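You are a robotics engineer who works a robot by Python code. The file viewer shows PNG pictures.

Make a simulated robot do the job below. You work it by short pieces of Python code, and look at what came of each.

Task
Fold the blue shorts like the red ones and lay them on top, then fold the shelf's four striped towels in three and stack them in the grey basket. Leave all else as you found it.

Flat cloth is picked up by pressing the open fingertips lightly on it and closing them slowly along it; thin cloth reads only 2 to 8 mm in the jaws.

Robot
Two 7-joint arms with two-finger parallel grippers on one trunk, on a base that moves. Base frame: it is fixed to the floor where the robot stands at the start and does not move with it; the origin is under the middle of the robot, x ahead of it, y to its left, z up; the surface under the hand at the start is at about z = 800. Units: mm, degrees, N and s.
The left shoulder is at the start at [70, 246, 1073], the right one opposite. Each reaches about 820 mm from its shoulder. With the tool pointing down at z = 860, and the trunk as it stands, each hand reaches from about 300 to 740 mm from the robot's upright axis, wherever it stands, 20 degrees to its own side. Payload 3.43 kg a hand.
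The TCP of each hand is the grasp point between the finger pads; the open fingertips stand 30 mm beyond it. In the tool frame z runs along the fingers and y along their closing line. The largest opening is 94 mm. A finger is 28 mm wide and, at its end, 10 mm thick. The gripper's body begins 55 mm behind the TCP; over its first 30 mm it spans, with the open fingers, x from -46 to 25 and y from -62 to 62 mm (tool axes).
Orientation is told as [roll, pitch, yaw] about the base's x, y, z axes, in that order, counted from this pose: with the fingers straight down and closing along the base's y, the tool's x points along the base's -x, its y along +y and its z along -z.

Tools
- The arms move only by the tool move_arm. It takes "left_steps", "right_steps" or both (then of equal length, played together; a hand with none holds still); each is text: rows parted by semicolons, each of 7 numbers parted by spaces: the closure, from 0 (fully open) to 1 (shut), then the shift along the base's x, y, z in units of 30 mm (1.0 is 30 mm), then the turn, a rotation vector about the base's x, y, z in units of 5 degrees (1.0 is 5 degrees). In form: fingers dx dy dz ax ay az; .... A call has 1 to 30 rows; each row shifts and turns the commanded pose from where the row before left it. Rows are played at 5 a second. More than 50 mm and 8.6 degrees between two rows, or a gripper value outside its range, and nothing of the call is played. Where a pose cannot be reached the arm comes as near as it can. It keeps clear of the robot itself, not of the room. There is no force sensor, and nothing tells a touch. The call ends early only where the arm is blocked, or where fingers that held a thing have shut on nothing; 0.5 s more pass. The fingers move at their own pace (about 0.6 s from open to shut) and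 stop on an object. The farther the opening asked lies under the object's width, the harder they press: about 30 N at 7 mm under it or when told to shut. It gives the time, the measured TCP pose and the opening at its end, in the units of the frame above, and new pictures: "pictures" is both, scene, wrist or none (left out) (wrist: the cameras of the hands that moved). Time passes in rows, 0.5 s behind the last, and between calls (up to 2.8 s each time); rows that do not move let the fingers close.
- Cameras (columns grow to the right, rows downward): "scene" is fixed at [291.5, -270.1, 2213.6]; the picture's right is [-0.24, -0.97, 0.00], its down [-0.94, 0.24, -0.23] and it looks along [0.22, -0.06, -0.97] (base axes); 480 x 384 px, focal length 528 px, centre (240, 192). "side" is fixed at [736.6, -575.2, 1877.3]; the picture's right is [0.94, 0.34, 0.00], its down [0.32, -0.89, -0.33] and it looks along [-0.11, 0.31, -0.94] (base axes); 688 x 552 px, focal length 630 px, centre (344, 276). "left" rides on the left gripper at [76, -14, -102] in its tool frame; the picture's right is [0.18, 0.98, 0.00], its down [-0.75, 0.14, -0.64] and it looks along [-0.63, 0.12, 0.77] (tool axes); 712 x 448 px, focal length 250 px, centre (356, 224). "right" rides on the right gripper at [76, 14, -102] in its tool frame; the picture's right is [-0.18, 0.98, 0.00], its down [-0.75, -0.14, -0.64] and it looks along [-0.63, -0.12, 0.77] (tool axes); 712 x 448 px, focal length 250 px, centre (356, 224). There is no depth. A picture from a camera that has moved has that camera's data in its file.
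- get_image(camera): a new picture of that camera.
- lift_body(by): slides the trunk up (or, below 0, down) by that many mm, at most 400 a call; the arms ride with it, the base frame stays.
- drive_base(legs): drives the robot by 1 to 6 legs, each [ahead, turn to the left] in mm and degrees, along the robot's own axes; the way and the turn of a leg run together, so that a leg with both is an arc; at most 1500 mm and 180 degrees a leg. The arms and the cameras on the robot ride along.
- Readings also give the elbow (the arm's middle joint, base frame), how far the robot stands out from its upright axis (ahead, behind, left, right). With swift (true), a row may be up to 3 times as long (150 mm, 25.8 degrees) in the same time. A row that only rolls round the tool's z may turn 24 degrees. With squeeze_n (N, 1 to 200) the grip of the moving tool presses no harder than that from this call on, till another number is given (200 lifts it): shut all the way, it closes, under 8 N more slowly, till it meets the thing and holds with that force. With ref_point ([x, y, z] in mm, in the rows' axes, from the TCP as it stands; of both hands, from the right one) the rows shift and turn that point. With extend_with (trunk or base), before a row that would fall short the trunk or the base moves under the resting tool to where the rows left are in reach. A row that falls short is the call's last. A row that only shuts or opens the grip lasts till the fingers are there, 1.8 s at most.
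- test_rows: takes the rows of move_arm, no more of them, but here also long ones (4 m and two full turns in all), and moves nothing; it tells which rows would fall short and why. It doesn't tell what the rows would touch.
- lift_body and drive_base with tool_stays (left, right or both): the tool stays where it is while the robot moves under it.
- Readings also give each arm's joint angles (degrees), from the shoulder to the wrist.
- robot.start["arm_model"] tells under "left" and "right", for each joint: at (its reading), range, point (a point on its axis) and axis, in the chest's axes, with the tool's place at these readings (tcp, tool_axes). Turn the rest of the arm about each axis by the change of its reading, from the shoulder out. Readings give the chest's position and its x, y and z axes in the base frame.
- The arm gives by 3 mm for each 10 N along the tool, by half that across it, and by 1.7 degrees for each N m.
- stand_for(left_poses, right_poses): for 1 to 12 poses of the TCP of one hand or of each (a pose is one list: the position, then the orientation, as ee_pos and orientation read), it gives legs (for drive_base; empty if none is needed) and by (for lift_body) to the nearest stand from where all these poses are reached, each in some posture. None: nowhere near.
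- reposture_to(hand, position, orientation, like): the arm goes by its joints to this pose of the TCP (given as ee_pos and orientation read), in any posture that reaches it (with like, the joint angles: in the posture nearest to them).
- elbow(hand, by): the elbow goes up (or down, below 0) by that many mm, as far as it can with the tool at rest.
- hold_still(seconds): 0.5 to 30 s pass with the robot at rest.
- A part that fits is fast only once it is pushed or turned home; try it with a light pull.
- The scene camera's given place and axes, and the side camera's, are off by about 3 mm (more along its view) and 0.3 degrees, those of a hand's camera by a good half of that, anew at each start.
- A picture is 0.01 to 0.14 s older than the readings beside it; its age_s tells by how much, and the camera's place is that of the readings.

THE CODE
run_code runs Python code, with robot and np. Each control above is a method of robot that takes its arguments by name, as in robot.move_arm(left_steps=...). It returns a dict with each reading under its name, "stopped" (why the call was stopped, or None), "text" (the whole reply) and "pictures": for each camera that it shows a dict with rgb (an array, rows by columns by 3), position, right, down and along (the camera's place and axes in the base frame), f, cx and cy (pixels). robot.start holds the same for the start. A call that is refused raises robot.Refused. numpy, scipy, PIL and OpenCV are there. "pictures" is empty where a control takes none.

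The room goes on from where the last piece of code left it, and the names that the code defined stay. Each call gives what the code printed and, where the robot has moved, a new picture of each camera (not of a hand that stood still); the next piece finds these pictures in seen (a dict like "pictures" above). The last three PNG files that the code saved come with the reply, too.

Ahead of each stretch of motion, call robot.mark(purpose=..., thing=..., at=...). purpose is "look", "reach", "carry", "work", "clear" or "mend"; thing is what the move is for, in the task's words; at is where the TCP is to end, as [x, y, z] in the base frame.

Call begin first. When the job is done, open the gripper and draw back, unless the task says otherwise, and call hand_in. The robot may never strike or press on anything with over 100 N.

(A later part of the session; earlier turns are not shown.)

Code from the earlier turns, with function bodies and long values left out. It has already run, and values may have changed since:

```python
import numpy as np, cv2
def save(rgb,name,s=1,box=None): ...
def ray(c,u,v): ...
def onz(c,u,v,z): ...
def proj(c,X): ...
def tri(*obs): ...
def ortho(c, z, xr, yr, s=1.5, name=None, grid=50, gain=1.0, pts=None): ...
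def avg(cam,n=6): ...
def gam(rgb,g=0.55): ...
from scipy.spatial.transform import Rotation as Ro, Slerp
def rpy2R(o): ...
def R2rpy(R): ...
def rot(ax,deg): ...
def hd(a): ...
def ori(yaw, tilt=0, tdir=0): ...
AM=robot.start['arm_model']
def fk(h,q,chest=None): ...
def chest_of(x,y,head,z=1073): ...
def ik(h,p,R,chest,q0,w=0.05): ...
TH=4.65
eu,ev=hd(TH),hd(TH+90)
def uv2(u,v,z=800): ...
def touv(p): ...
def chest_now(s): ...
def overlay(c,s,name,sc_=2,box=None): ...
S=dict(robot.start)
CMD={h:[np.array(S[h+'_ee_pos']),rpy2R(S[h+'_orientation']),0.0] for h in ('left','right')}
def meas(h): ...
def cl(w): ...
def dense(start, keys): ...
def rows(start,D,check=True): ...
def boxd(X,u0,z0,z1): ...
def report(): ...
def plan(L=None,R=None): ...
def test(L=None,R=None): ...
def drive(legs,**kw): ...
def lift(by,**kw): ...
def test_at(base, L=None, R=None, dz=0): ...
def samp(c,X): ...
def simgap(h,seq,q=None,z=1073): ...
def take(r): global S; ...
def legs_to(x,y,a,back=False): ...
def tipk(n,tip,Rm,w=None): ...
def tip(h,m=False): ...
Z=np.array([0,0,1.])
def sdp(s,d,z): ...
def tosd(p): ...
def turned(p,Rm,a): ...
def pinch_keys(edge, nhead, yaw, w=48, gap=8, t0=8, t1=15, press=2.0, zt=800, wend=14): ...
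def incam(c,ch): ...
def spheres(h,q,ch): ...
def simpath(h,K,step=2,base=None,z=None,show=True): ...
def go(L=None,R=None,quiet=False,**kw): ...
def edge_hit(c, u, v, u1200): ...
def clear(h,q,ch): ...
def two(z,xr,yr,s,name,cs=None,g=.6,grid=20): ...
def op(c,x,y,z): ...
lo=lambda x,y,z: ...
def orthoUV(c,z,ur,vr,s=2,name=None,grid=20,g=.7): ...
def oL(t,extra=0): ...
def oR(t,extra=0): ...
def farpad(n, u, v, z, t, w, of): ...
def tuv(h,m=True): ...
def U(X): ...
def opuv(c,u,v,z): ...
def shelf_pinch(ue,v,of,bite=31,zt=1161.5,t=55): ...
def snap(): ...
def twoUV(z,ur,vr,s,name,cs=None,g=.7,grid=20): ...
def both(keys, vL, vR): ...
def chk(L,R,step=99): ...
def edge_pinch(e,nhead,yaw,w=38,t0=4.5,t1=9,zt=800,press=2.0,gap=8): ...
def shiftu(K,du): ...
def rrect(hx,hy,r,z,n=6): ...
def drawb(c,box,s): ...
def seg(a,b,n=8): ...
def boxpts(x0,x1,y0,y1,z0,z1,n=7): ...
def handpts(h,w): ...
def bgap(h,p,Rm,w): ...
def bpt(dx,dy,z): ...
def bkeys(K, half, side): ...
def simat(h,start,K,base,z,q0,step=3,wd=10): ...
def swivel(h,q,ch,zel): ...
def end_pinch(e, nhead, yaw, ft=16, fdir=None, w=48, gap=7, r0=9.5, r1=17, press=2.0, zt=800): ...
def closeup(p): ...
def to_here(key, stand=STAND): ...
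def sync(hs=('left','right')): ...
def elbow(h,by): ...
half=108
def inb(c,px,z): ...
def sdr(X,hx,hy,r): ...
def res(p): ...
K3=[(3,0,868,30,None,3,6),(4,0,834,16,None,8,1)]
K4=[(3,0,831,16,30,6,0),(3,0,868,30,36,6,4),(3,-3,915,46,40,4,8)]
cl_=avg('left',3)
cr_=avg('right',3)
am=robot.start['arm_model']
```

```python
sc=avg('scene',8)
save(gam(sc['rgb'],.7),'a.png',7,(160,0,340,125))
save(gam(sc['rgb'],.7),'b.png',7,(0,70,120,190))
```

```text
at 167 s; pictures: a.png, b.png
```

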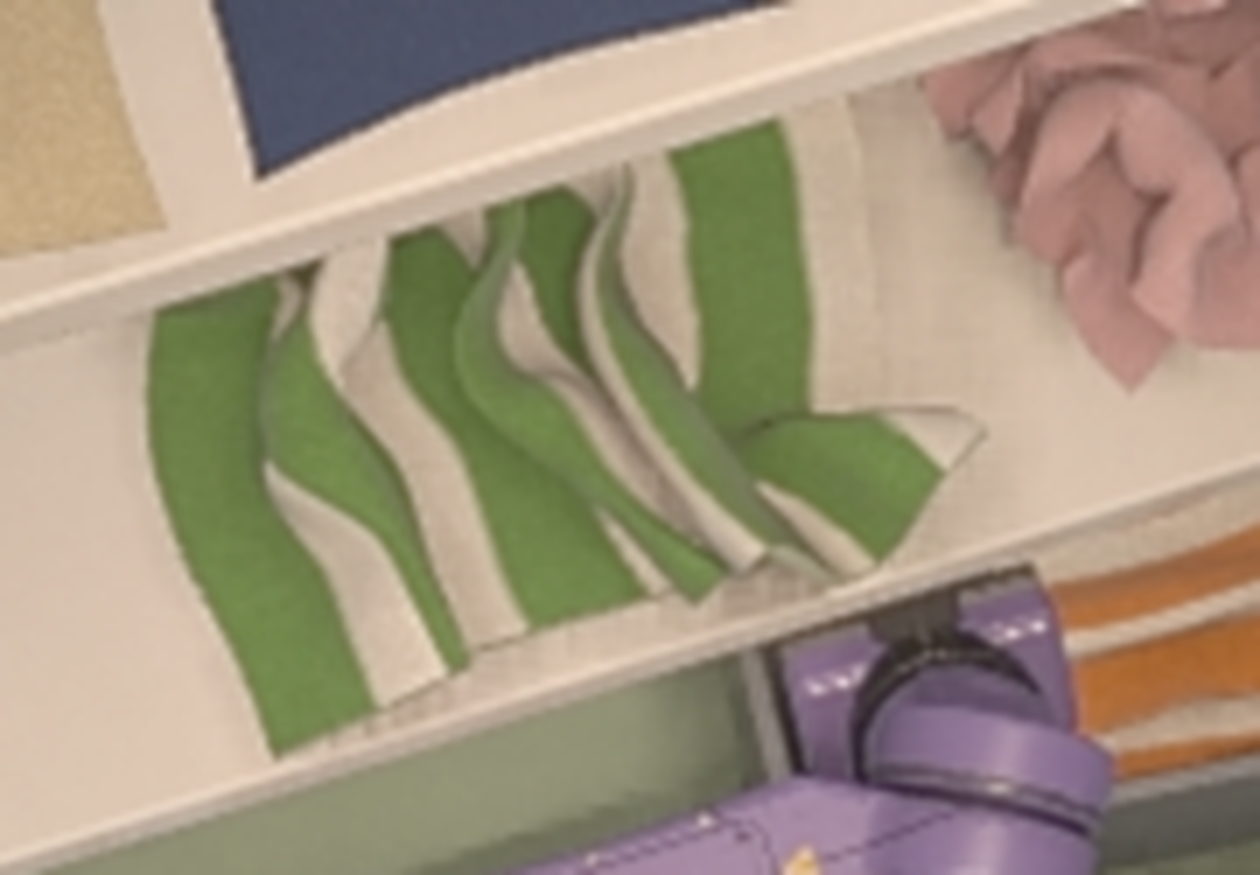

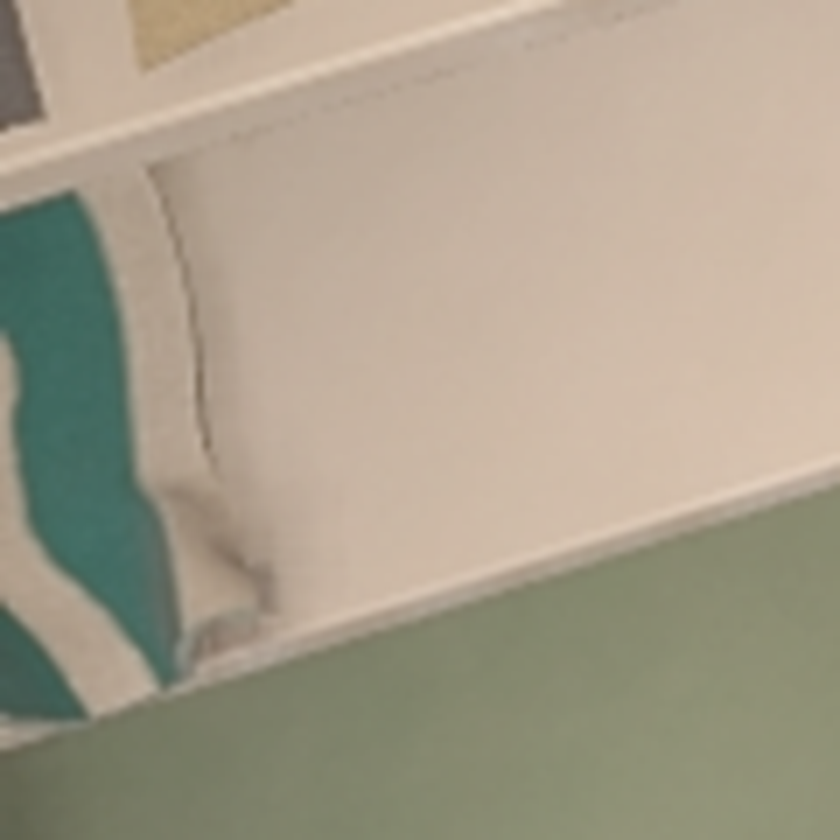

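```python
def buv(u,v,a): p=uv2(u,v,0);return (p[0],p[1],TH+a)
def simq(h,start,K,base,z,q0,step=3,show=True):
    D=dense(start,K);q=np.array(q0,float);ch=chest_of(*base,z);G=[];lo,hi=np.array(AM[h]['range']).T
    for i,(p,Rm,c) in enumerate(D):
        q,e,ea=ik(h,p,Rm,ch,q);g=clear(h,q,ch);G.append((*g,-e,-ea,np.minimum(q-lo,hi-q).min()))
        if step and (i%step==step-1 or i==len(D)-1):
            _,_,pp=fk(h,q,ch);print(' ',i+1,U(p+30*Rm[:,2]).round(),'err %.0f %.0f'%(e,ea),'reach %.0f'%np.linalg.norm(pp[5]-pp[1]),'elbow',U(pp[3]).round(),'gap',g,q.round().astype(int).tolist())
    if show: print(h,'least lower, top, -err, -ang, joint margin',np.min(G,0).round())
    return q,list(D[-1])
def oo(yaw,ft=0,r=0):
    # yaw in the table's frame; ft: fingertips lean toward the camera's far side; r: fingertips lean to the right of that
    return rot(Z,TH+yaw)@rot([1,0,0],-r)@ori(0,ft,0)
print(oo(0,20,9)[:,2]@eu,oo(0,20,9)[:,2]@ev)
base=S['robot x, y, heading'];print(touv(np.array(base)))
# out of the basket
KO=[(2,-15,950,54,45,4,10),(3,-85,965,46,45,4,10),(4,-190,990,28,45,4,8)]
qs={};st={}
for h,sd_ in (('left',1),('right',-1)):
    qs[h],st[h]=simq(h,CMD[h],bkeys(KO,half,sd_),base,1149,S[h+'_joint angles'])
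```

```text
0.3420201433256686 -0.14700031243489606
[ 223.2260802 -343.0257237]
  3 [ 770. -597.  956.] err 0 0 reach 477 elbow [ 630. -228. 1033.] gap [57, 348] [65, 8, 106, 92, -128, -116, 130]
  6 [ 691. -590.  972.] err 0 0 reach 444 elbow [ 614. -243. 1012.] gap [69, 321] [60, 3, 113, 101, -111, -138, 141]
  9 [ 616. -583.  990.] err 0 0 reach 430 elbow [ 626. -258. 1051.] gap [48, 290] [68, 2, 112, 105, -76, -152, 163]
left least lower, top, -err, -ang, joint margin [ 45. 290.  -0.  -0.   9.]
  3 [ 750. -820.  956.] err 0 0 reach 447 elbow [ 258. -880. 1184.] gap [65, 354] [108, 61, 59, 100, -101, -28, 49]
  6 [ 671. -813.  972.] err 0 0 reach 398 elbow [ 197. -887. 1184.] gap [83, 330] [116, 73, 58, 112, -84, -46, 42]
  9 [ 595. -806.  990.] err 0 0 reach 370 elbow [ 160. -885. 1178.] gap [115, 303] [124, 80, 60, 119, -67, -72, 44]
right least lower, top, -err, -ang, joint margin [ 63. 303.  -0.  -0.  25.]
at 167 s; pictures: none, as the robot has not moved
```

```python
def multi(h,p,Rm,ch,n=40,seed=0):
    rs=np.random.RandomState(seed);lo,hi=np.array(AM[h]['range']).T;out=[]
    for i in range(n):
        q=lo+(hi-lo)*rs.rand(7)
        for j in range(3): q,e,ea=ik(h,p,Rm,ch,q,w=0.01)
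        if e<1 and ea<1: out.append(q)
    return out
B1=buv(205,-280,-18);ch=chest_of(*B1,1260)
for h,u_,yw in (('left',930,0),('right',725,0)):
    k=tipk(1,uv2(u_,-340,1162),oo(yw,22,9))
    for q in sorted(multi(h,k[1],k[2],ch,30),key=lambda q:(np.sign(q[5]),q[2])):
        print(h,q.round().astype(int).tolist(),U(fk(h,q,ch)[2][3]).round(),clear(h,q,ch))
```

```text
left [133, -20, -18, 63, 48, -60, 28] [ 529. -223. 1426.] [69, 26]
left [134, -1, 13, 63, 1, -57, 49] [ 562. -148. 1439.] [69, 8]
left [121, 20, 52, 63, -44, -73, 74] [ 609.  -73. 1388.] [69, 41]
left [120, 20, 54, 63, -46, -74, 75] [ 611.  -71. 1384.] [69, 44]
left [115, 23, 63, 63, -52, -79, 79] [ 619.  -62. 1366.] [69, 60]
left [86, 23, 117, 63, -83, -110, 89] [ 638.  -70. 1254.] [37, 70]
left [73, 12, 147, 63, -102, -126, 88] [ 628. -114. 1199.] [5, 70]
left [132, -23, -23, 62, -158, 62, 172] [ 526. -233. 1420.] [69, 31]
left [129, 10, 31, 63, 123, 62, -151] [ 586. -106. 1422.] [69, 20]
left [120, 20, 53, 63, 94, 74, -146] [ 610.  -72. 1385.] [69, 43]
left [115, 23, 64, 63, 82, 80, -146] [ 619.  -62. 1364.] [69, 61]
left [111, 24, 70, 63, 75, 83, -147] [ 624.  -58. 1352.] [69, 70]
left [106, 26, 80, 63, 65, 89, -149] [ 629.  -55. 1332.] [69, 70]
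left [105, 26, 81, 63, 64, 89, -149] [ 630.  -55. 1328.] [69, 70]
left [103, 26, 86, 63, 58, 92, -150] [ 632.  -54. 1318.] [69, 70]
left [101, 26, 90, 63, 55, 94, -151] [ 634.  -54. 1312.] [69, 70]
left [78, 17, 134, 63, 6, 119, -172] [ 635.  -91. 1221.] [14, 70]
right [154, -23, 40, 81, -8, -59, 54] [ 364. -454. 1482.] [70, 74]
right [118, -1, 77, 81, -55, -95, 90] [ 451. -582. 1392.] [70, 74]
right [118, -1, 78, 81, -55, -95, 90] [ 451. -582. 1391.] [70, 74]
right [110, 0, 86, 81, -60, -105, 95] [ 464. -592. 1357.] [70, 74]
right [90, -2, 107, 81, -69, -131, 105] [ 482. -587. 1269.] [70, 74]
right [80, -6, 118, 81, -73, -146, 110] [ 482. -568. 1223.] [70, 74]
right [141, -12, 53, 81, 110, 69, -147] [ 399. -515. 1467.] [70, 74]
right [133, -7, 62, 81, 94, 78, -145] [ 419. -545. 1446.] [70, 74]
right [133, -6, 62, 81, 93, 79, -145] [ 421. -547. 1443.] [70, 74]
right [123, -2, 73, 81, 75, 90, -146] [ 443. -574. 1408.] [70, 74]
right [121, -2, 75, 81, 72, 92, -146] [ 446. -577. 1402.] [70, 74]
right [115, -1, 81, 81, 62, 99, -149] [ 456. -587. 1379.] [70, 74]
right [112, 0, 84, 81, 57, 103, -151] [ 461. -591. 1364.] [70, 74]
right [110, 0, 86, 81, 54, 105, -151] [ 464. -592. 1358.] [70, 74]
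right [89, -3, 108, 81, 13, 132, -172] [ 482. -586. 1264.] [70, 74]
right [79, -7, 118, 81, -11, 147, 172] [ 482. -566. 1221.] [70, 74]
at 167 s; pictures: none, as the robot has not moved
```

```python
def key(n,u,v,z,Rm,w=None): return tipk(n,uv2(u,v,z),Rm,w)
def swing(n,a0,a1,c0,c1,z0,z1,half,ori0,ori1,m=4):
    out={'left':[],'right':[]}
    for i in range(1,m+1):
        s=i/m;a=a0+(a1-a0)*s;c=np.array(c0)+(np.array(c1)-c0)*s;d=np.array([np.cos(np.radians(a)),np.sin(np.radians(a))])
        for h,sg in (('left',1),('right',-1)):
            Rm=Slerp([0,1],Ro.from_matrix([ori0[h],ori1[h]]))(s).as_matrix()
            out[h].append(key(n,*(c+sg*half*d),z0+(z1-z0)*s,Rm))
    return out
o0={'left':oo(0,22,9),'right':oo(0,22,9)};o1={'left':oR(25),'right':oR(25)}
SW=swing(4,0,90,(827,-340),(670,-225),1180,1230,108,o0,o1)
for h,u_,q0 in (('left',930,[115,23,63,63,-52,-79,79]),('right',725,[118,-1,77,81,-55,-95,90])):
    k=key(1,u_,-340,1162,o0[h]);print(h)
    q,s_=simq(h,[k[1],k[2],1],SW[h],B1,1260,q0,step=4)
    # base backs and turns with the hands riding
    B2=buv(10,-235,0);p,Rm,_=fk(h,q,chest_of(*B2,1260));sg=1 if h=='left' else -1
    KK=[(6,672,1296,35),(2,648,1258,33),(4,555,1172,24),(4,472,1098,10)]
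    K=[key(n,u,-235+sg*115,z,oR(t)) for n,u,z,t in KK]
    q,s_=simq(h,[p,Rm,1],K,B2,1260,q,step=4)
    KK=[(4,405,1030,-8),(4,362,950,-20),(3,388,932,-27),(3,432,893,-37),(3,468,846,-46),(2,484,819,-50),(3,525,829,-48),(7,650,845,-8),(4,673,802,-5)]
    K=[key(n,u,-235+sg*115,z,oR(t)) for n,u,z,t in KK]
    q,s_=simq(h,s_,K,B2,1100,q,step=4)
```

```text
left
  4 [ 888. -270. 1192.] err 0 0 reach 502 elbow [ 588.   17. 1402.] gap [95, 32] [129, 37, 56, 85, -54, -79, 106]
  8 [ 825. -206. 1205.] err 0 0 reach 427 elbow [ 541.   88. 1412.] gap [104, 28] [144, 50, 48, 105, -55, -82, 134]
  12 [ 751. -154. 1218.] err 0 0 reach 354 elbow [ 489.  146. 1398.] gap [115, 20] [162, 62, 39, 123, -53, -92, 163]
  16 [ 670. -117. 1230.] err 39 16 reach 335 elbow [ 470.  180. 1352.] gap [137, 15] [170, 74, 38, 127, -42, -105, 172]
left least lower, top, -err, -ang, joint margin [ 74.  15. -39. -16.   0.]
  4 [ 606.  -67. 1276.] err 0 0 reach 471 elbow [ 243.  154. 1454.] gap [225, 97] [144, 34, 54, 94, -48, -80, 164]
  8 [ 648. -120. 1258.] err 0 0 reach 502 elbow [ 279.  105. 1451.] gap [189, 84] [137, 24, 55, 85, -52, -75, 164]
  12 [ 555. -120. 1172.] err 0 0 reach 423 elbow [ 256.  126. 1462.] gap [171, 186] [143, 28, 48, 106, -51, -69, 172]
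  16 [ 472. -120. 1098.] err 0 0 reach 382 elbow [ 257.  126. 1460.] gap [185, 243] [143, 27, 43, 116, -43, -66, 172]
left least lower, top, -err, -ang, joint margin [171.  44.  -0.  -0.   0.]
  4 [ 405. -120. 1030.] err 0 0 reach 407 elbow [ 227.  133. 1319.] gap [204, 285] [150, 29, 48, 110, -8, -94, 171]
  8 [ 362. -120.  950.] err 0 0 reach 385 elbow [ 262.  132. 1292.] gap [207, 353] [141, 29, 45, 116, -9, -88, 169]
  12 [ 402. -120.  921.] err 0 0 reach 452 elbow [ 308.  104. 1255.] gap [135, 343] [129, 23, 44, 99, -1, -98, 165]
  16 [ 457. -120.  862.] err 0 0 reach 550 elbow [ 359.   48. 1172.] gap [100, 369] [109, 11, 42, 69, 13, -118, 163]
  20 [ 497. -120.  821.] err 0 0 reach 613 elbow [ 370.  -10. 1084.] gap [132, 426] [91, 0, 40, 35, 31, -144, 171]
  24 [ 560. -120.  834.] err 7 2 reach 627 elbow [ 362.  -48. 1058.] gap [84, 414] [87, -12, -4, 11, 73, -148, 163]
  28 [ 637. -120.  844.] err 4 1 reach 625 elbow [ 362.  -43. 1057.] gap [36, 375] [87, -13, -17, 2, 60, -121, 144]
  32 [ 670. -120.  810.] err 1 0 reach 627 elbow [ 362.  -49. 1065.] gap [65, 400] [88, -14, -22, 10, 55, -101, 132]
  33 [ 673. -120.  802.] err 2 1 reach 627 elbow [ 362.  -49. 1064.] gap [73, 406] [88, -14, -23, 11, 54, -99, 130]
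left least lower, top, -err, -ang, joint margin [ 32. 248.  -7.  -2.   0.]
right
  4 [ 688. -353. 1192.] err 0 0 reach 473 elbow [ 435. -619. 1403.] gap [108, 68] [120, 7, 83, 93, -55, -99, 74]
  8 [ 672. -359. 1205.] err 0 0 reach 453 elbow [ 430. -642. 1395.] gap [129, 75] [118, 11, 87, 99, -56, -102, 56]
  12 [ 668. -354. 1218.] err 0 0 reach 451 elbow [ 434. -648. 1383.] gap [144, 71] [115, 12, 92, 99, -56, -105, 35]
  16 [ 670. -333. 1230.] err 0 0 reach 464 elbow [ 445. -636. 1372.] gap [155, 61] [112, 9, 97, 96, -56, -109, 15]
right least lower, top, -err, -ang, joint margin [75. 61. -0. -0. 23.]
  4 [ 615. -290. 1277.] err 0 0 reach 500 elbow [ 339. -574. 1355.] gap [223, 93] [109, 24, 99, 85, -65, -110, 0]
  8 [ 648. -350. 1258.] err 0 0 reach 501 elbow [ 333. -602. 1338.] gap [189, 84] [106, 30, 98, 85, -70, -107, -2]
  12 [ 555. -350. 1172.] err 0 0 reach 423 elbow [ 314. -644. 1318.] gap [171, 186] [104, 40, 93, 106, -64, -108, 11]
  16 [ 472. -350. 1098.] err 0 0 reach 381 elbow [ 306. -660. 1301.] gap [185, 243] [100, 44, 88, 116, -56, -108, 17]
right least lower, top, -err, -ang, joint margin [171.  44.  -0.  -0.  28.]
  4 [ 405. -350. 1030.] err 0 0 reach 407 elbow [ 292. -651. 1204.] gap [204, 285] [117, 41, 86, 110, -17, -122, 22]
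  8 [ 362. -350.  950.] err 0 0 reach 385 elbow [ 303. -658. 1162.] gap [207, 353] [107, 43, 82, 116, -20, -116, 20]
  12 [ 402. -350.  921.] err 0 0 reach 452 elbow [ 327. -628. 1143.] gap [135, 356] [101, 36, 79, 99, -13, -122, 14]
  16 [ 457. -350.  862.] err 0 0 reach 549 elbow [ 359. -562. 1101.] gap [100, 413] [92, 22, 73, 69, -1, -135, 7]
  20 [ 497. -350.  821.] err 0 0 reach 613 elbow [ 368. -478. 1061.] gap [132, 446] [85, 5, 66, 35, 17, -155, 6]
  24 [ 560. -350.  834.] err 7 2 reach 627 elbow [ 362. -421. 1058.] gap [84, 415] [87, -9, 28, 11, 41, -149, -13]
  28 [ 637. -350.  844.] err 4 1 reach 625 elbow [ 359. -413. 1058.] gap [36, 375] [87, -12, 17, 2, 26, -121, -36]
  32 [ 670. -350.  810.] err 1 0 reach 627 elbow [ 362. -420. 1065.] gap [65, 399] [89, -11, 12, 10, 20, -101, -46]
  33 [ 673. -350.  802.] err 2 1 reach 627 elbow [ 362. -421. 1064.] gap [73, 405] [88, -11, 11, 11, 20, -99, -47]
right least lower, top, -err, -ang, joint margin [ 32. 248.  -7.  -2.   0.]
at 167 s; pictures: none, as the robot has not moved
```

```python
def oy(yaw,ft=0,r=0):
    # yaw in the table's frame; the fingertips lean by ft toward the wall and by r to the right
    return rot(eu,-r)@ori(TH+yaw,ft,TH)
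print(oy(0,15,9)[:,2]@eu,oy(0,15,9)[:,2]@ev)
def ride(h,q,base,z): p,Rm,_=fk(h,q,chest_of(*base,z));return [p,Rm,0.5]
KO=[(2,-15,950,54,45,4,10),(3,-100,965,46,45,4,10)]
base=S['robot x, y, heading'];B1=buv(171,-326,-13.5)
P1={'left':[key(7,580,-400,1010,oy(-35,30,8)),key(7,540,-200,1110,oy(-80,15,5)),key(7,590,-130,1215,oy(-125,12,5))],
    'right':[key(7,570,-690,1040,oy(0,32,0)),key(7,590,-480,1170,oy(0,20,3)),key(7,700,-345,1205,oy(0,15,4.5))]}
P2={'left':[key(12,640,-170,1215,oy(-150,12,5)),key(8,785,-320,1195,oy(-180,12,5)),key(4,785,-335,1163,oy(-180,12,9))],
    'right':[key(4,725,-350,1163,oy(0,15,9)),key(8,555,-345,1180,oy(0,15,9))]}
for h,sd_ in (('left',1),('right',-1)):
    q,s_=simq(h,CMD[h],bkeys(KO,half,sd_),base,1149,S[h+'_joint angles'],step=5)
    q,s_=simq(h,ride(h,q,B1,1149),P1[h],B1,1149,q,step=3)
    q,s_=simq(h,s_,P2[h],B1,1149,q,step=4);qs[h],st[h]=q,s_
```

```text
0.25881904510252074 -0.1511040899040733
  5 [ 705. -591.  965.] err 0 0 reach 446 elbow [ 616. -237. 1012.] gap [74, 338] [60, 5, 110, 100, -118, -133, 139]
left least lower, top, -err, -ang, joint margin [ 45. 338.  -0.  -0.  28.]
  3 [ 646. -472.  978.] err 0 0 reach 400 elbow [ 548. -142. 1007.] gap [100, 332] [58, 9, 114, 112, -103, -144, 136]
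  6 [ 593. -419. 1002.] err 0 0 reach 340 elbow [ 572.  -96. 1057.] gap [83, 309] [69, 20, 112, 126, -71, -154, 136]
  9 [ 565. -346. 1035.] err 0 0 reach 287 elbow [ 572.  -30. 1091.] gap [66, 275] [74, 33, 120, 137, -48, -154, 122]
  12 [ 546. -251. 1080.] err 0 0 reach 256 elbow [ 537.   58. 1118.] gap [92, 230] [75, 51, 137, 143, -22, -156, 98]
  15 [ 545. -186. 1126.] err 0 0 reach 278 elbow [ 498.  108. 1146.] gap [129, 185] [79, 63, 145, 139, 1, -163, 75]
  18 [ 570. -151. 1180.] err 0 0 reach 333 elbow [ 471.  128. 1185.] gap [153, 127] [98, 70, 132, 127, 8, -164, 41]
  21 [ 590. -130. 1215.] err 0 0 reach 374 elbow [ 455.  132. 1216.] gap [170, 90] [118, 71, 113, 118, 10, -164, 19]
left least lower, top, -err, -ang, joint margin [66. 90. -0. -0.  0.]
  4 [ 600. -138. 1215.] err 0 0 reach 381 elbow [ 465.  125. 1216.] gap [166, 81] [116, 69, 114, 116, 8, -164, 13]
  8 [ 617. -151. 1215.] err 0 0 reach 394 elbow [ 481.  112. 1218.] gap [152, 66] [113, 65, 116, 113, 5, -164, 4]
  12 [ 640. -170. 1215.] err 0 0 reach 412 elbow [ 500.   93. 1219.] gap [133, 46] [110, 60, 117, 109, 1, -164, -7]
  16 [ 717. -246. 1208.] err 0 0 reach 480 elbow [ 556.   10. 1214.] gap [79, 11] [103, 41, 120, 91, -14, -164, -27]
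  20 [ 785. -320. 1195.] err 0 0 reach 551 elbow [ 582.  -88. 1204.] gap [51, 24] [98, 21, 126, 68, -33, -164, -50]
  24 [ 785. -335. 1163.] err 0 0 reach 536 elbow [ 587.  -92. 1162.] gap [25, 57] [88, 20, 135, 74, -42, -161, -51]
left least lower, top, -err, -ang, joint margin [25. 11. -0. -0.  0.]
  5 [ 685. -814.  965.] err 0 0 reach 400 elbow [ 201. -887. 1180.] gap [86, 347] [114, 72, 58, 112, -92, -39, 45]
right least lower, top, -err, -ang, joint margin [ 62. 347.  -0.  -0.  32.]
  3 [ 644. -716.  988.] err 0 0 reach 355 elbow [ 192. -871. 1176.] gap [99, 324] [120, 79, 59, 122, -89, -55, 51]
  6 [ 580. -697. 1027.] err 0 0 reach 307 elbow [ 169. -871. 1175.] gap [137, 299] [128, 83, 63, 133, -77, -79, 61]
  9 [ 573. -644. 1077.] err 0 0 reach 318 elbow [ 217. -859. 1231.] gap [134, 245] [135, 69, 67, 130, -61, -90, 74]
  12 [ 583. -542. 1139.] err 0 0 reach 373 elbow [ 286. -794. 1318.] gap [137, 176] [140, 44, 72, 118, -42, -95, 85]
  15 [ 601. -457. 1177.] err 0 0 reach 442 elbow [ 331. -715. 1360.] gap [141, 125] [142, 25, 75, 102, -30, -100, 88]
  18 [ 658. -387. 1195.] err 0 0 reach 530 elbow [ 379. -625. 1358.] gap [122, 61] [137, 5, 76, 76, -24, -106, 86]
  21 [ 700. -345. 1205.] err 0 0 reach 591 elbow [ 405. -550. 1333.] gap [121, 23] [133, -11, 75, 50, -20, -114, 82]
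right least lower, top, -err, -ang, joint margin [83. 23. -0. -0. 10.]
  4 [ 725. -350. 1163.] err 0 0 reach 598 elbow [ 419. -533. 1310.] gap [74, 60] [128, -15, 72, 46, -24, -113, 79]
  8 [ 640. -348. 1172.] err 0 0 reach 535 elbow [ 383. -583. 1359.] gap [106, 87] [138, -3, 75, 74, -22, -108, 90]
  12 [ 555. -345. 1180.] err 0 0 reach 481 elbow [ 342. -609. 1390.] gap [170, 149] [147, 4, 78, 91, -17, -106, 99]
right least lower, top, -err, -ang, joint margin [74. 29. -0. -0.  8.]
at 167 s; pictures: none, as the robot has not moved
```

```python
P1={'left':[key(7,580,-370,1120,oy(-35,30,8)),key(7,560,-190,1170,oy(-80,18,5)),key(7,590,-130,1205,oy(-125,15,5))],
    'right':[key(7,580,-660,1140,oy(0,32,0)),key(7,610,-470,1195,oy(0,22,3)),key(7,700,-345,1200,oy(0,18,4.5))]}
P2={'left':[key(12,640,-170,1205,oy(-150,15,5)),key(8,785,-320,1190,oy(-180,15,5)),key(4,785,-335,1163,oy(-180,15,9))],
    'right':[key(4,725,-350,1163,oy(0,18,9)),key(8,555,-345,1180,oy(0,15,9))]}
for h,sd_ in (('left',1),('right',-1)):
    q,s_=simq(h,CMD[h],bkeys(KO,half,sd_),base,1149,S[h+'_joint angles'],step=5)
    q,s_=simq(h,ride(h,q,B1,1255),P1[h],B1,1255,q,step=3)
    q,s_=simq(h,s_,P2[h],B1,1255,q,step=4);qs[h],st[h]=q,s_
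o0={'left':oy(-180,15,9),'right':oy(0,15,9)};o1={'left':oL(20),'right':oR(20)}
SW=swing(4,0,90,(670,-340),(560,-290),1180,1280,115,o0,o1)
for h in qs: simq(h,st[h],SW[h],B1,1255,qs[h],step=4)
```

```text
5 [ 705. -591.  965.] err 0 0 reach 446 elbow [ 616. -237. 1012.] gap [74, 338] [60, 5, 110, 100, -118, -133, 139]
left least lower, top, -err, -ang, joint margin [ 45. 338.  -0.  -0.  28.]
  3 [ 644. -462. 1087.] err 0 0 reach 390 elbow [ 548. -133. 1112.] gap [81, 241] [58, 11, 114, 114, -102, -146, 137]
  6 [ 592. -392. 1112.] err 0 0 reach 318 elbow [ 572.  -70. 1167.] gap [54, 225] [69, 25, 114, 130, -68, -154, 137]
  9 [ 572. -318. 1135.] err 0 0 reach 268 elbow [ 5.590e+02 -1.000e+00  1.182e+03] gap [68, 203] [69, 38, 124, 141, -50, -155, 119]
  12 [ 563. -234. 1157.] err 7 2 reach 253 elbow [ 522.   71. 1193.] gap [107, 165] [64, 53, 141, 144, -30, -157, 92]
  15 [ 563. -178. 1176.] err 4 1 reach 253 elbow [ 465.  134. 1233.] gap [156, 145] [66, 71, 147, 144, -29, -141, 49]
  18 [ 578. -148. 1194.] err 0 0 reach 268 elbow [ 425.  158. 1256.] gap [162, 125] [68, 81, 147, 141, -29, -132, 11]
  21 [ 590. -130. 1205.] err 0 0 reach 287 elbow [ 417.  162. 1260.] gap [165, 105] [69, 83, 147, 137, -27, -134, -7]
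left least lower, top, -err, -ang, joint margin [ 54. 105.  -8.  -2.   0.]
  4 [ 600. -138. 1205.] err 0 0 reach 295 elbow [ 434.  154. 1254.] gap [160, 97] [70, 79, 146, 135, -27, -137, -9]
  8 [ 617. -151. 1205.] err 0 0 reach 311 elbow [ 461.  137. 1244.] gap [153, 82] [71, 73, 144, 132, -28, -142, -14]
  12 [ 640. -170. 1205.] err 0 0 reach 333 elbow [ 489.  114. 1234.] gap [143, 63] [72, 66, 141, 127, -28, -148, -20]
  16 [ 717. -246. 1200.] err 0 0 reach 415 elbow [ 556.   23. 1213.] gap [79, 23] [74, 43, 136, 108, -36, -159, -30]
  20 [ 785. -320. 1190.] err 0 0 reach 497 elbow [ 580.  -82. 1196.] gap [47, 31] [73, 21, 140, 86, -53, -164, -50]
  24 [ 785. -335. 1163.] err 0 0 reach 490 elbow [ 571.  -97. 1158.] gap [34, 60] [65, 17, 147, 88, -64, -160, -56]
left least lower, top, -err, -ang, joint margin [34. 23. -0. -0.  0.]
  5 [ 685. -814.  965.] err 0 0 reach 400 elbow [ 201. -887. 1180.] gap [86, 347] [114, 72, 58, 112, -92, -39, 45]
right least lower, top, -err, -ang, joint margin [ 62. 347.  -0.  -0.  32.]
  3 [ 648. -707. 1094.] err 0 0 reach 355 elbow [ 200. -870. 1286.] gap [83, 232] [120, 77, 59, 122, -90, -55, 54]
  6 [ 589. -672. 1130.] err 0 0 reach 306 elbow [ 192. -869. 1298.] gap [142, 219] [128, 78, 62, 133, -79, -77, 66]
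  9 [ 585. -614. 1158.] err 0 0 reach 315 elbow [ 244. -850. 1351.] gap [153, 185] [133, 63, 64, 131, -67, -84, 79]
  12 [ 599. -524. 1184.] err 0 0 reach 358 elbow [ 313. -788. 1412.] gap [153, 142] [134, 41, 69, 122, -55, -86, 88]
  15 [ 620. -448. 1196.] err 0 0 reach 414 elbow [ 362. -718. 1438.] gap [145, 107] [133, 24, 72, 109, -47, -88, 91]
  18 [ 667. -384. 1199.] err 0 0 reach 488 elbow [ 404. -645. 1432.] gap [123, 61] [129, 7, 73, 89, -43, -91, 89]
  21 [ 700. -345. 1200.] err 0 0 reach 539 elbow [ 424. -592. 1415.] gap [115, 36] [125, -4, 74, 72, -40, -95, 86]
right least lower, top, -err, -ang, joint margin [49. 36. -0. -0. 10.]
  4 [ 725. -350. 1163.] err 0 0 reach 556 elbow [ 438. -570. 1393.] gap [73, 65] [121, -9, 70, 66, -43, -95, 83]
  8 [ 640. -348. 1171.] err 0 0 reach 495 elbow [ 411. -601. 1433.] gap [106, 90] [130, -1, 72, 87, -39, -94, 94]
  12 [ 555. -345. 1180.] err 0 0 reach 437 elbow [ 380. -617. 1465.] gap [170, 149] [138, 3, 76, 103, -33, -93, 104]
right least lower, top, -err, -ang, joint margin [73. 40. -0. -0. 14.]
  4 [ 749. -284. 1205.] err 0 0 reach 444 elbow [ 570.  -14. 1208.] gap [64, 20] [74, 35, 136, 101, -49, -153, -30]
  8 [ 696. -234. 1230.] err 0 0 reach 390 elbow [ 541.   54. 1252.] gap [108, 18] [84, 51, 129, 114, -39, -147, -6]
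  12 [ 632. -196. 1255.] err 0 0 reach 342 elbow [ 501.  100. 1294.] gap [165, 70] [99, 63, 120, 125, -26, -145, 21]
  16 [ 560. -175. 1280.] err 0 0 reach 307 elbow [ 464.  122. 1332.] gap [217, 111] [121, 68, 109, 133, -8, -148, 51]
left least lower, top, -err, -ang, joint margin [40. 11. -0. -0.  2.]
  4 [ 536. -372. 1205.] err 0 0 reach 407 elbow [ 372. -661. 1460.] gap [203, 165] [136, 12, 81, 110, -35, -99, 87]
  8 [ 534. -396. 1230.] err 0 0 reach 392 elbow [ 369. -699. 1444.] gap [221, 159] [132, 20, 87, 114, -36, -105, 67]
  12 [ 544. -409. 1255.] err 0 0 reach 398 elbow [ 374. -719. 1424.] gap [233, 136] [127, 23, 94, 113, -35, -112, 46]
  16 [ 560. -405. 1280.] err 0 0 reach 421 elbow [ 389. -717. 1408.] gap [244, 111] [122, 22, 100, 107, -34, -118, 24]
right least lower, top, -err, -ang, joint margin [176. 111.  -0.  -0.  28.]
at 167 s; pictures: none, as the robot has not moved
```

```python
KO=[(2,-15,950,54,45,4,10),(3,-100,965,46,45,4,10)]
robot.mark(purpose='clear',thing='orange striped towel',at=list(bpt(-100,-112,985)))
go(bkeys(KO,half,1),bkeys(KO,half,-1),quiet=True)
bl=avg('left',2);br=avg('right',2)
robot.mark(purpose='reach',thing='green striped towel',at=list(uv2(718,-345,1192)))
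drive([[-55,8]])
print(touv(np.array(S['robot x, y, heading'])),tuv('left'),tuv('right'),U(np.array(S['left_elbow'])))
```

```text
t 170.1 base [194.8, -314.5, -8.5] chest z 1149.6 stopped None
  left [700.1, -445.5, 985.1] [-14.3, -45.1, 17.8] open 45.5 err [0. 0. 0.] 0.0 elbow [556.0, -121.0, 1011.0] q [60, 5, 110, 101, -118, -133, 139] shelf gap [88, 347]
  right [730.5, -674.6, 985.1] [14.5, -45.0, -2.8] open 44.7 err [0. 0. 0.] 0.0 elbow [298.0, -849.0, 1187.0] q [118, 72, 53, 113, -93, -37, 46] shelf gap [81, 342]
  wall 1
[ 168.66269713 -329.25701906] [ 683.4 -503.3  964.6] [ 694.7 -726.8  964.6] [ 544.4 -165.7 1011. ]
at 170 s; pictures: scene, right, left, side
```

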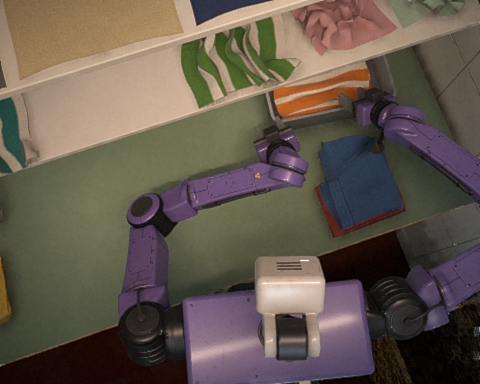

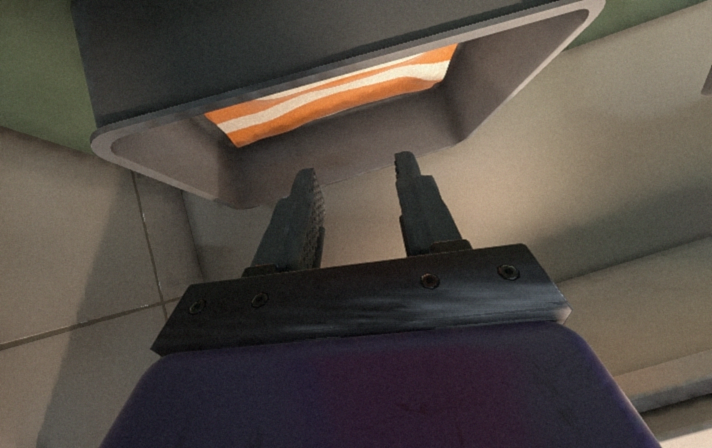

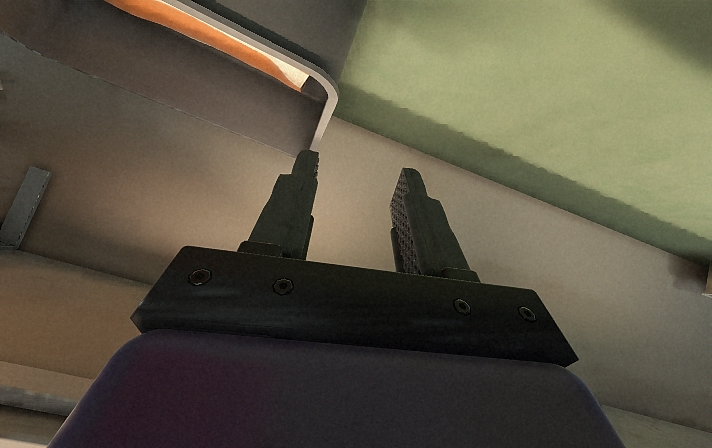

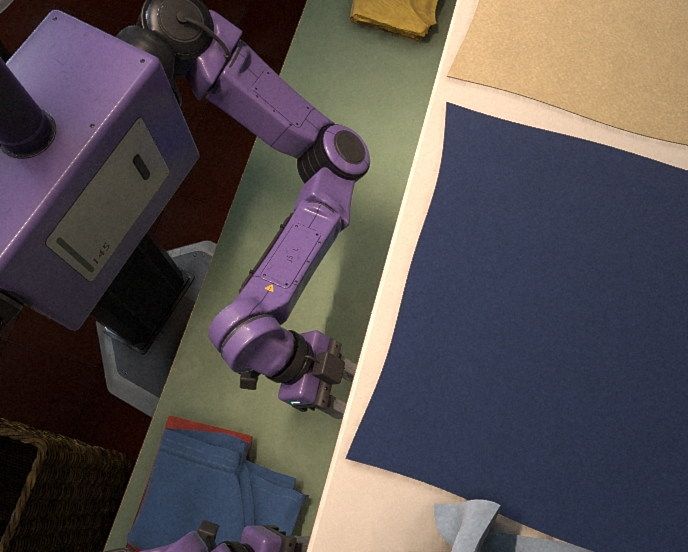

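```python
for h in ('left','right'): print(h,clear(h,S[h+'_joint angles'],chest_of(*S['robot x, y, heading'],1255)))
lift(105)
base=S['robot x, y, heading'];zc=S['chest position'][2]
for p in [(275,755),(200,585),(150,440),(155,315),(375,708)]:
    print(U(onz(sc,160+p[0]/7,p[1]/7,1163)).round())
P1={'left':[key(7,600,-380,1110,oy(-35,28,8),38),key(7,600,-220,1165,oy(-80,15,5)),key(7,610,-140,1195,oy(-125,12,5))],
    'right':[key(7,590,-640,1130,oy(0,32,0),38),key(7,615,-450,1190,oy(0,22,3)),key(7,700,-345,1190,oy(0,18,4.5))]}
for h in P1: simq(h,CMD[h],P1[h],base,zc,S[h+'_joint angles'])
t=test(P1['left'],P1['right'])
```

```text
left [57, 253]
right [43, 247]
t 172.1 base [194.8, -314.5, -8.4] chest z 1254.3 stopped None
  left [700.0, -444.8, 1090.0] [-14.3, -45.1, 17.8] open 45.5 err [0. 0. 0.] 0.0 elbow [556.0, -120.0, 1116.0] q [60, 5, 110, 101, -118, -133, 139] shelf gap [53, 253]
  right [730.0, -674.0, 1089.7] [14.5, -45.0, -2.8] open 44.7 err [0. 0. 0.] 0.0 elbow [298.0, -849.0, 1292.0] q [118, 72, 53, 113, -93, -37, 46] shelf gap [41, 247]
[ 703. -348. 1163.]
[ 764. -343. 1163.]
[ 815. -343. 1163.]
[ 855. -357. 1163.]
[ 708. -382. 1163.]
  3 [ 651. -464. 1082.] err 0 0 reach 396 elbow [ 546. -131. 1114.] gap [75, 239] [59, 12, 114, 113, -104, -142, 133]
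  6 [ 608. -400. 1103.] err 0 0 reach 336 elbow [ 562.  -74. 1149.] gap [64, 214] [65, 23, 117, 126, -74, -150, 128]
  9 [ 599. -335. 1126.] err 0 0 reach 304 elbow [ 554.  -15. 1163.] gap [72, 179] [65, 35, 126, 133, -56, -152, 109]
  12 [ 599. -262. 1151.] err 0 0 reach 291 elbow [ 529.   45. 1176.] gap [98, 141] [62, 47, 139, 136, -37, -156, 86]
  15 [ 601. -206. 1170.] err 0 0 reach 296 elbow [ 502.   88. 1194.] gap [124, 113] [61, 57, 147, 135, -25, -157, 61]
  18 [ 606. -165. 1186.] err 0 0 reach 304 elbow [ 465.  128. 1227.] gap [135, 94] [64, 70, 147, 133, -28, -144, 19]
  21 [ 610. -140. 1195.] err 0 0 reach 313 elbow [ 444.  143. 1240.] gap [143, 82] [66, 75, 147, 131, -26, -142, -2]
left least lower, top, -err, -ang, joint margin [59. 82. -0. -0.  0.]
  3 [ 652. -700. 1089.] err 0 0 reach 355 elbow [ 210. -872. 1296.] gap [78, 233] [124, 75, 53, 122, -92, -53, 56]
  6 [ 598. -655. 1120.] err 0 0 reach 308 elbow [ 212. -867. 1317.] gap [130, 218] [132, 72, 55, 133, -81, -73, 70]
  9 [ 595. -591. 1150.] err 0 0 reach 320 elbow [ 265. -836. 1376.] gap [140, 182] [136, 56, 59, 130, -68, -79, 82]
  12 [ 606. -502. 1179.] err 0 0 reach 368 elbow [ 325. -766. 1432.] gap [145, 139] [137, 35, 66, 119, -54, -81, 89]
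  15 [ 624. -431. 1190.] err 0 0 reach 423 elbow [ 366. -698. 1449.] gap [138, 107] [136, 19, 69, 106, -46, -84, 91]
  18 [ 668. -377. 1190.] err 0 0 reach 492 elbow [ 403. -634. 1436.] gap [115, 66] [131, 5, 70, 88, -42, -88, 88]
  21 [ 700. -345. 1190.] err 0 0 reach 538 elbow [ 422. -590. 1418.] gap [105, 45] [127, -4, 71, 73, -39, -92, 85]
right least lower, top, -err, -ang, joint margin [48. 45. -0. -0. 11.]
test 21 rows: every row is in reach
at 172 s; pictures: scene, right, left, side
```

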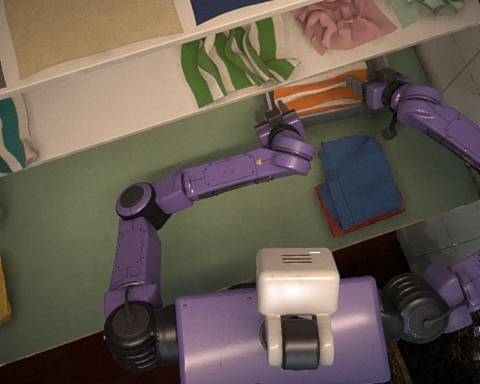

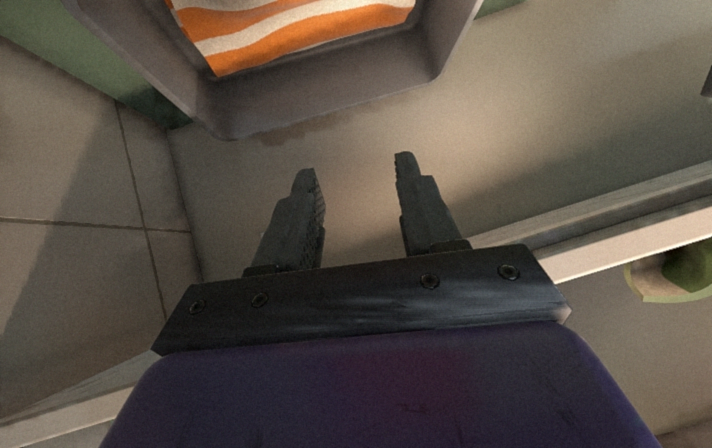

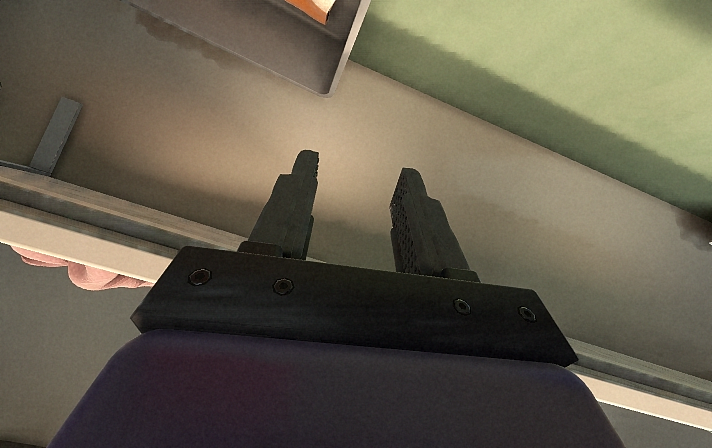

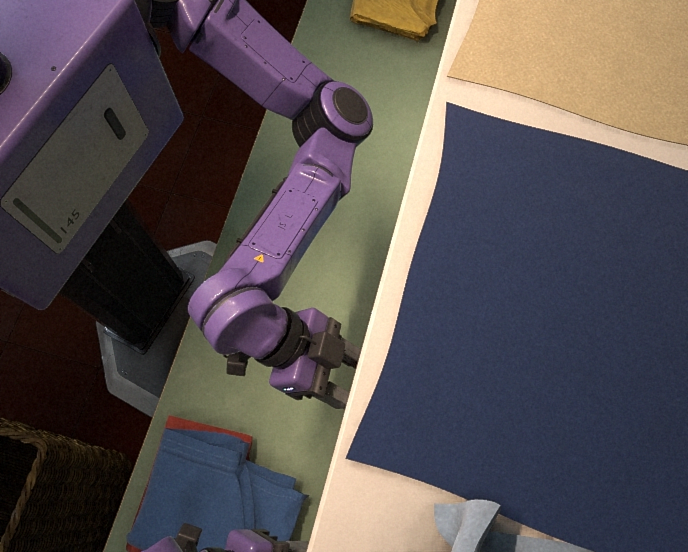

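```python
P1['right'][-1]=key(7,710,-351,1188,oy(0,18,4.5))
go(P1['left'],P1['right'])
cr_=avg('right',4);save(gam(cr_['rgb'],.7),'a.png',3,(180,60,560,300))
```

```text
t 176.8 base [194.8, -314.5, -8.4] chest z 1254.8 stopped None
  left [612.2, -87.4, 1225.1] [12.5, 2.5, -119.4] open 39.5 err [-0.7  0.6  0.9] 0.3 elbow [417.0, 186.0, 1267.0] q [85, 80, 126, 132, -29, -132, -10] shelf gap [143, 81]
  right [725.8, -289.9, 1217.8] [-4.6, -18.1, 5.9] open 38.7 err [-0.9  0.9  1.4] 0.3 elbow [472.0, -555.0, 1415.0] q [126, -4, 70, 72, -39, -92, 84] shelf gap [104, 42]
  wall 3
at 177 s; pictures: scene, right, left, side, a.png
```

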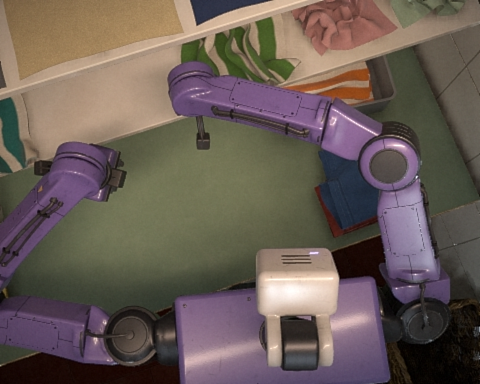

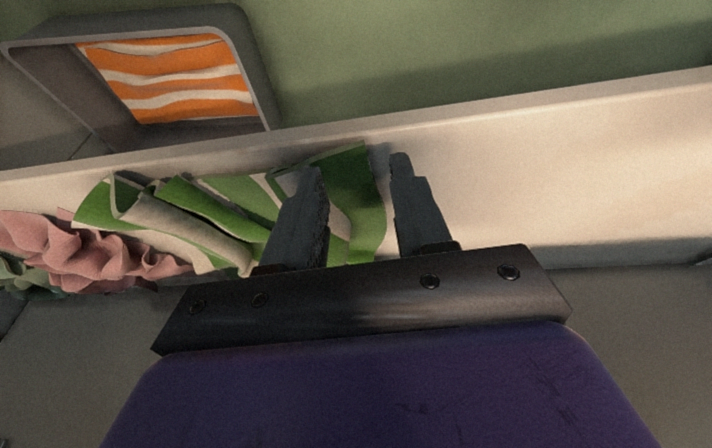

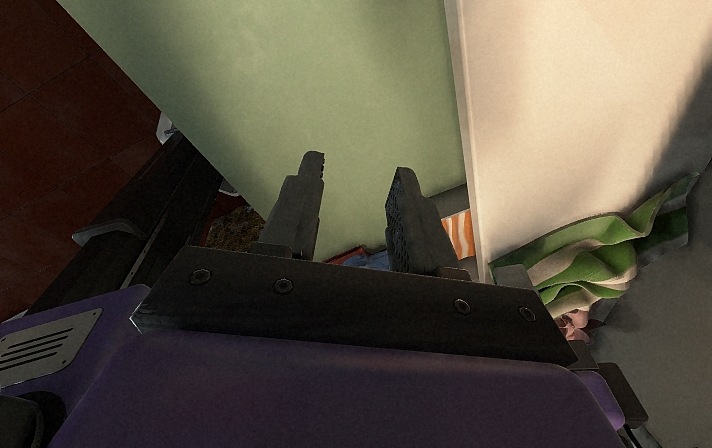

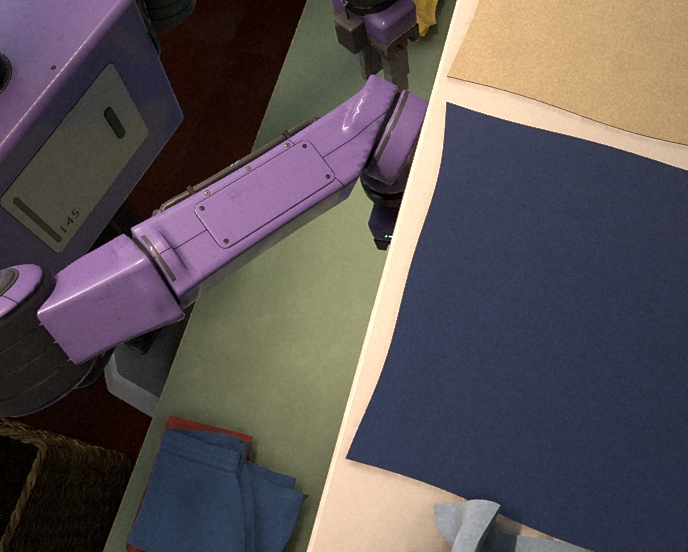

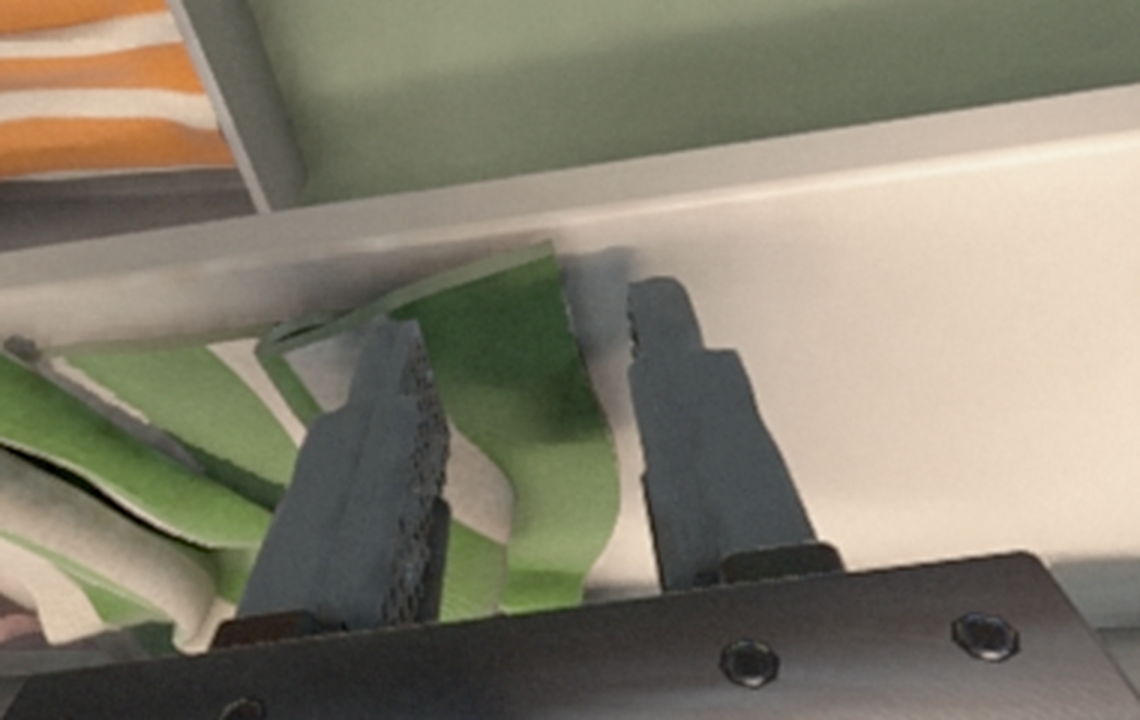

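```python
cl_=avg('left',5);save(gam(cl_['rgb'],.55),'a.png',5,(470,150,712,350))
for p in [(552,242),(556,255),(572,310),(595,390),(618,470),(612,530),(585,580),(410,305),(275,340)]:
    print(p,U(onz(cr_,180+p[0]/3,60+p[1]/3,1163.5)).round(1))
print('lip',[U(onz(cr_,180+p[0]/3,60+p[1]/3,1160.5)).round(1) for p in [(600,212),(1100,135)]])
```

```text
(552, 242) [ 703.1 -344.4 1163.5]
(556, 255) [ 706.7 -344.1 1163.5]
(572, 310) [ 723.4 -342.7 1163.5]
(595, 390) [ 753.3 -340.4 1163.5]
(618, 470) [ 793.1 -337.4 1163.5]
(612, 530) [ 831.6 -342.4 1163.5]
(585, 580) [ 871.8 -356.6 1163.5]
(410, 305) [ 715.8 -379.7 1163.5]
(275, 340) [ 721.7 -416.4 1163.5]
lip [array([ 699.6, -333.8, 1160.5]), array([ 697.8, -241. , 1160.5])]
at 177 s; pictures: a.png
```

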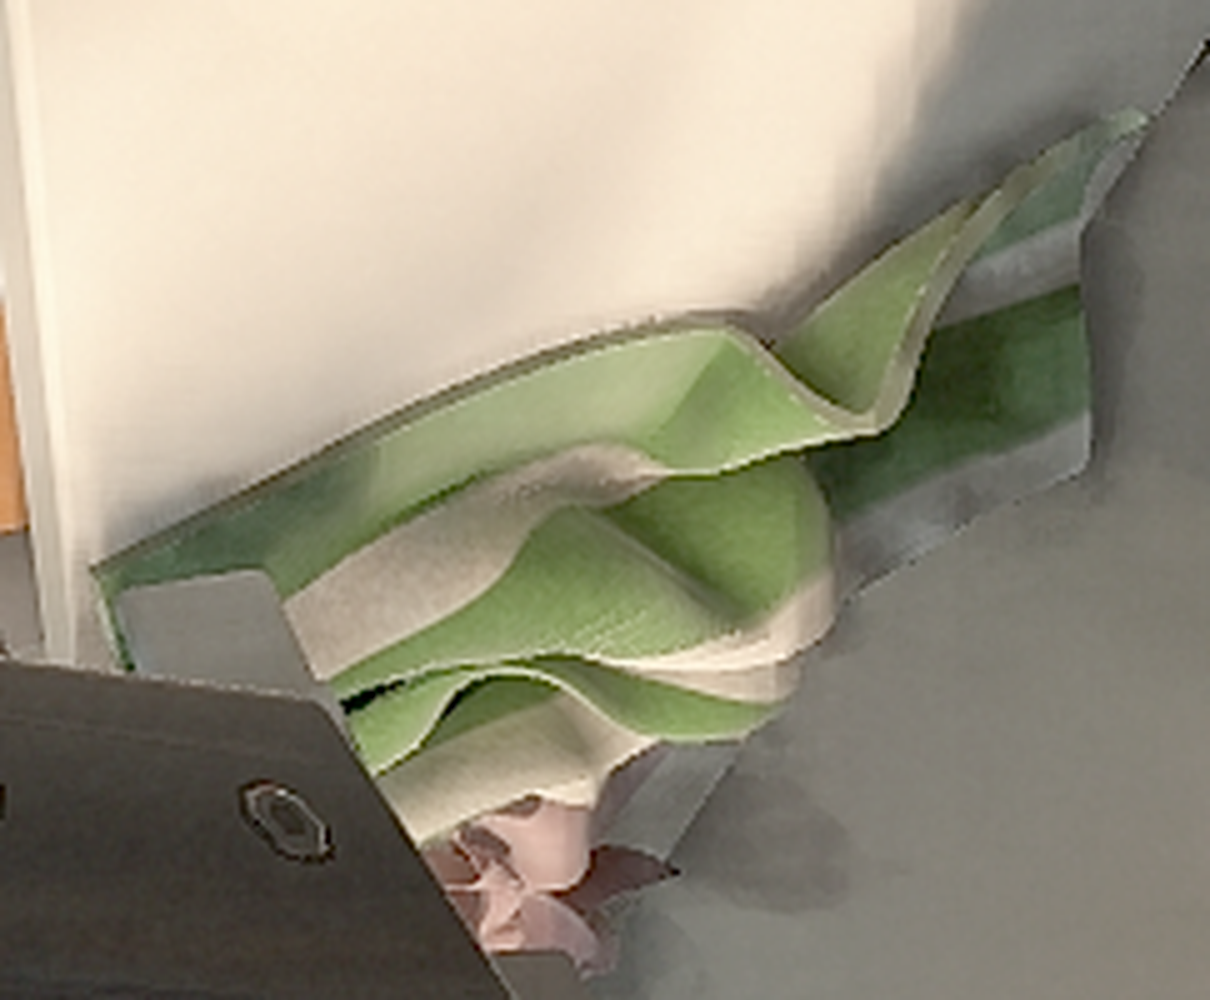

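```python
def trim(hs=('left','right')):
    for h in hs: CMD[h][0]=meas(h)[0]
trim()
def flat_pinch(e,nhead,yaw,ft=0,fdir=None,zt=800,w=38,gap=8,press=2.0):
    p=end_pinch(e,nhead,yaw,ft=ft,fdir=fdir,w=w,gap=gap,r0=4.5,r1=9,press=press,zt=zt)
    zf=14*np.sin(np.radians(ft))*0.25     # the fingertips are rounded
    a=p[0]-Z*zf;b=p[2]-Z*zf-hd(nhead)
    return [tipk(3,a+Z*7,p[1],w),tipk(2,a,p[1])],[tipk(5,b,p[3],14),tipk(1,b,p[3],0),tipk(2,b,p[3],0)]
dR,cR_=flat_pinch(uv2(731,-342.3),TH+94,TH+4,ft=12,fdir=TH+4,zt=1160.5)
print([U(k_[1]+30*k_[2][:,2]).round(1) for k_ in dR+cR_])
R=dR+cR_+[key(3,715,-362,1178,oy(4,12,9))]
assert chk(None,R)
go(None,dR,quiet=True);print(tuv('right'),meas('right')[0]-CMD['right'][0])
go(None,R[2:]);print(tuv('right'))
```

```text
[array([ 733.8, -353.1, 1169.8]), array([ 733.8, -353.1, 1162.8]), array([ 734.5, -363.1, 1162.4]), array([ 734.5, -363.1, 1162.4]), array([ 734.5, -363.1, 1162.4])]
test 16 rows: every row is in reach
16 [ 735. -299. 1207.] err 0 0 reach 567 elbow [ 481. -533. 1397.] gap [90, 43] [122, -9, 70, 62, -33, -102, 78]
right least gap [75 40]
[ 734.  -353.7 1167.4] [ 0.03728613 -0.3519097   4.54456272]
t 181.4 base [194.8, -314.5, -8.5] chest z 1253.9 stopped None
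  left [612.0, -87.5, 1225.3] [12.5, 2.5, -119.4] open 39.5 err [-0.2 -0.1  0.2] 0.3 elbow [418.0, 186.0, 1266.0] q [86, 80, 126, 132, -29, -132, -10] shelf gap [144, 82]
  right [736.0, -298.9, 1207.4] [-10.0, -11.1, 10.6] open 3.1 err [ 0.6 -0.1  0.4] 0.1 elbow [480.0, -532.0, 1397.0] q [123, -9, 69, 61, -32, -102, 78] shelf gap [90, 42]
  wall 3
[ 715.5 -362.2 1178.4]
at 181 s; pictures: scene, right, side
```

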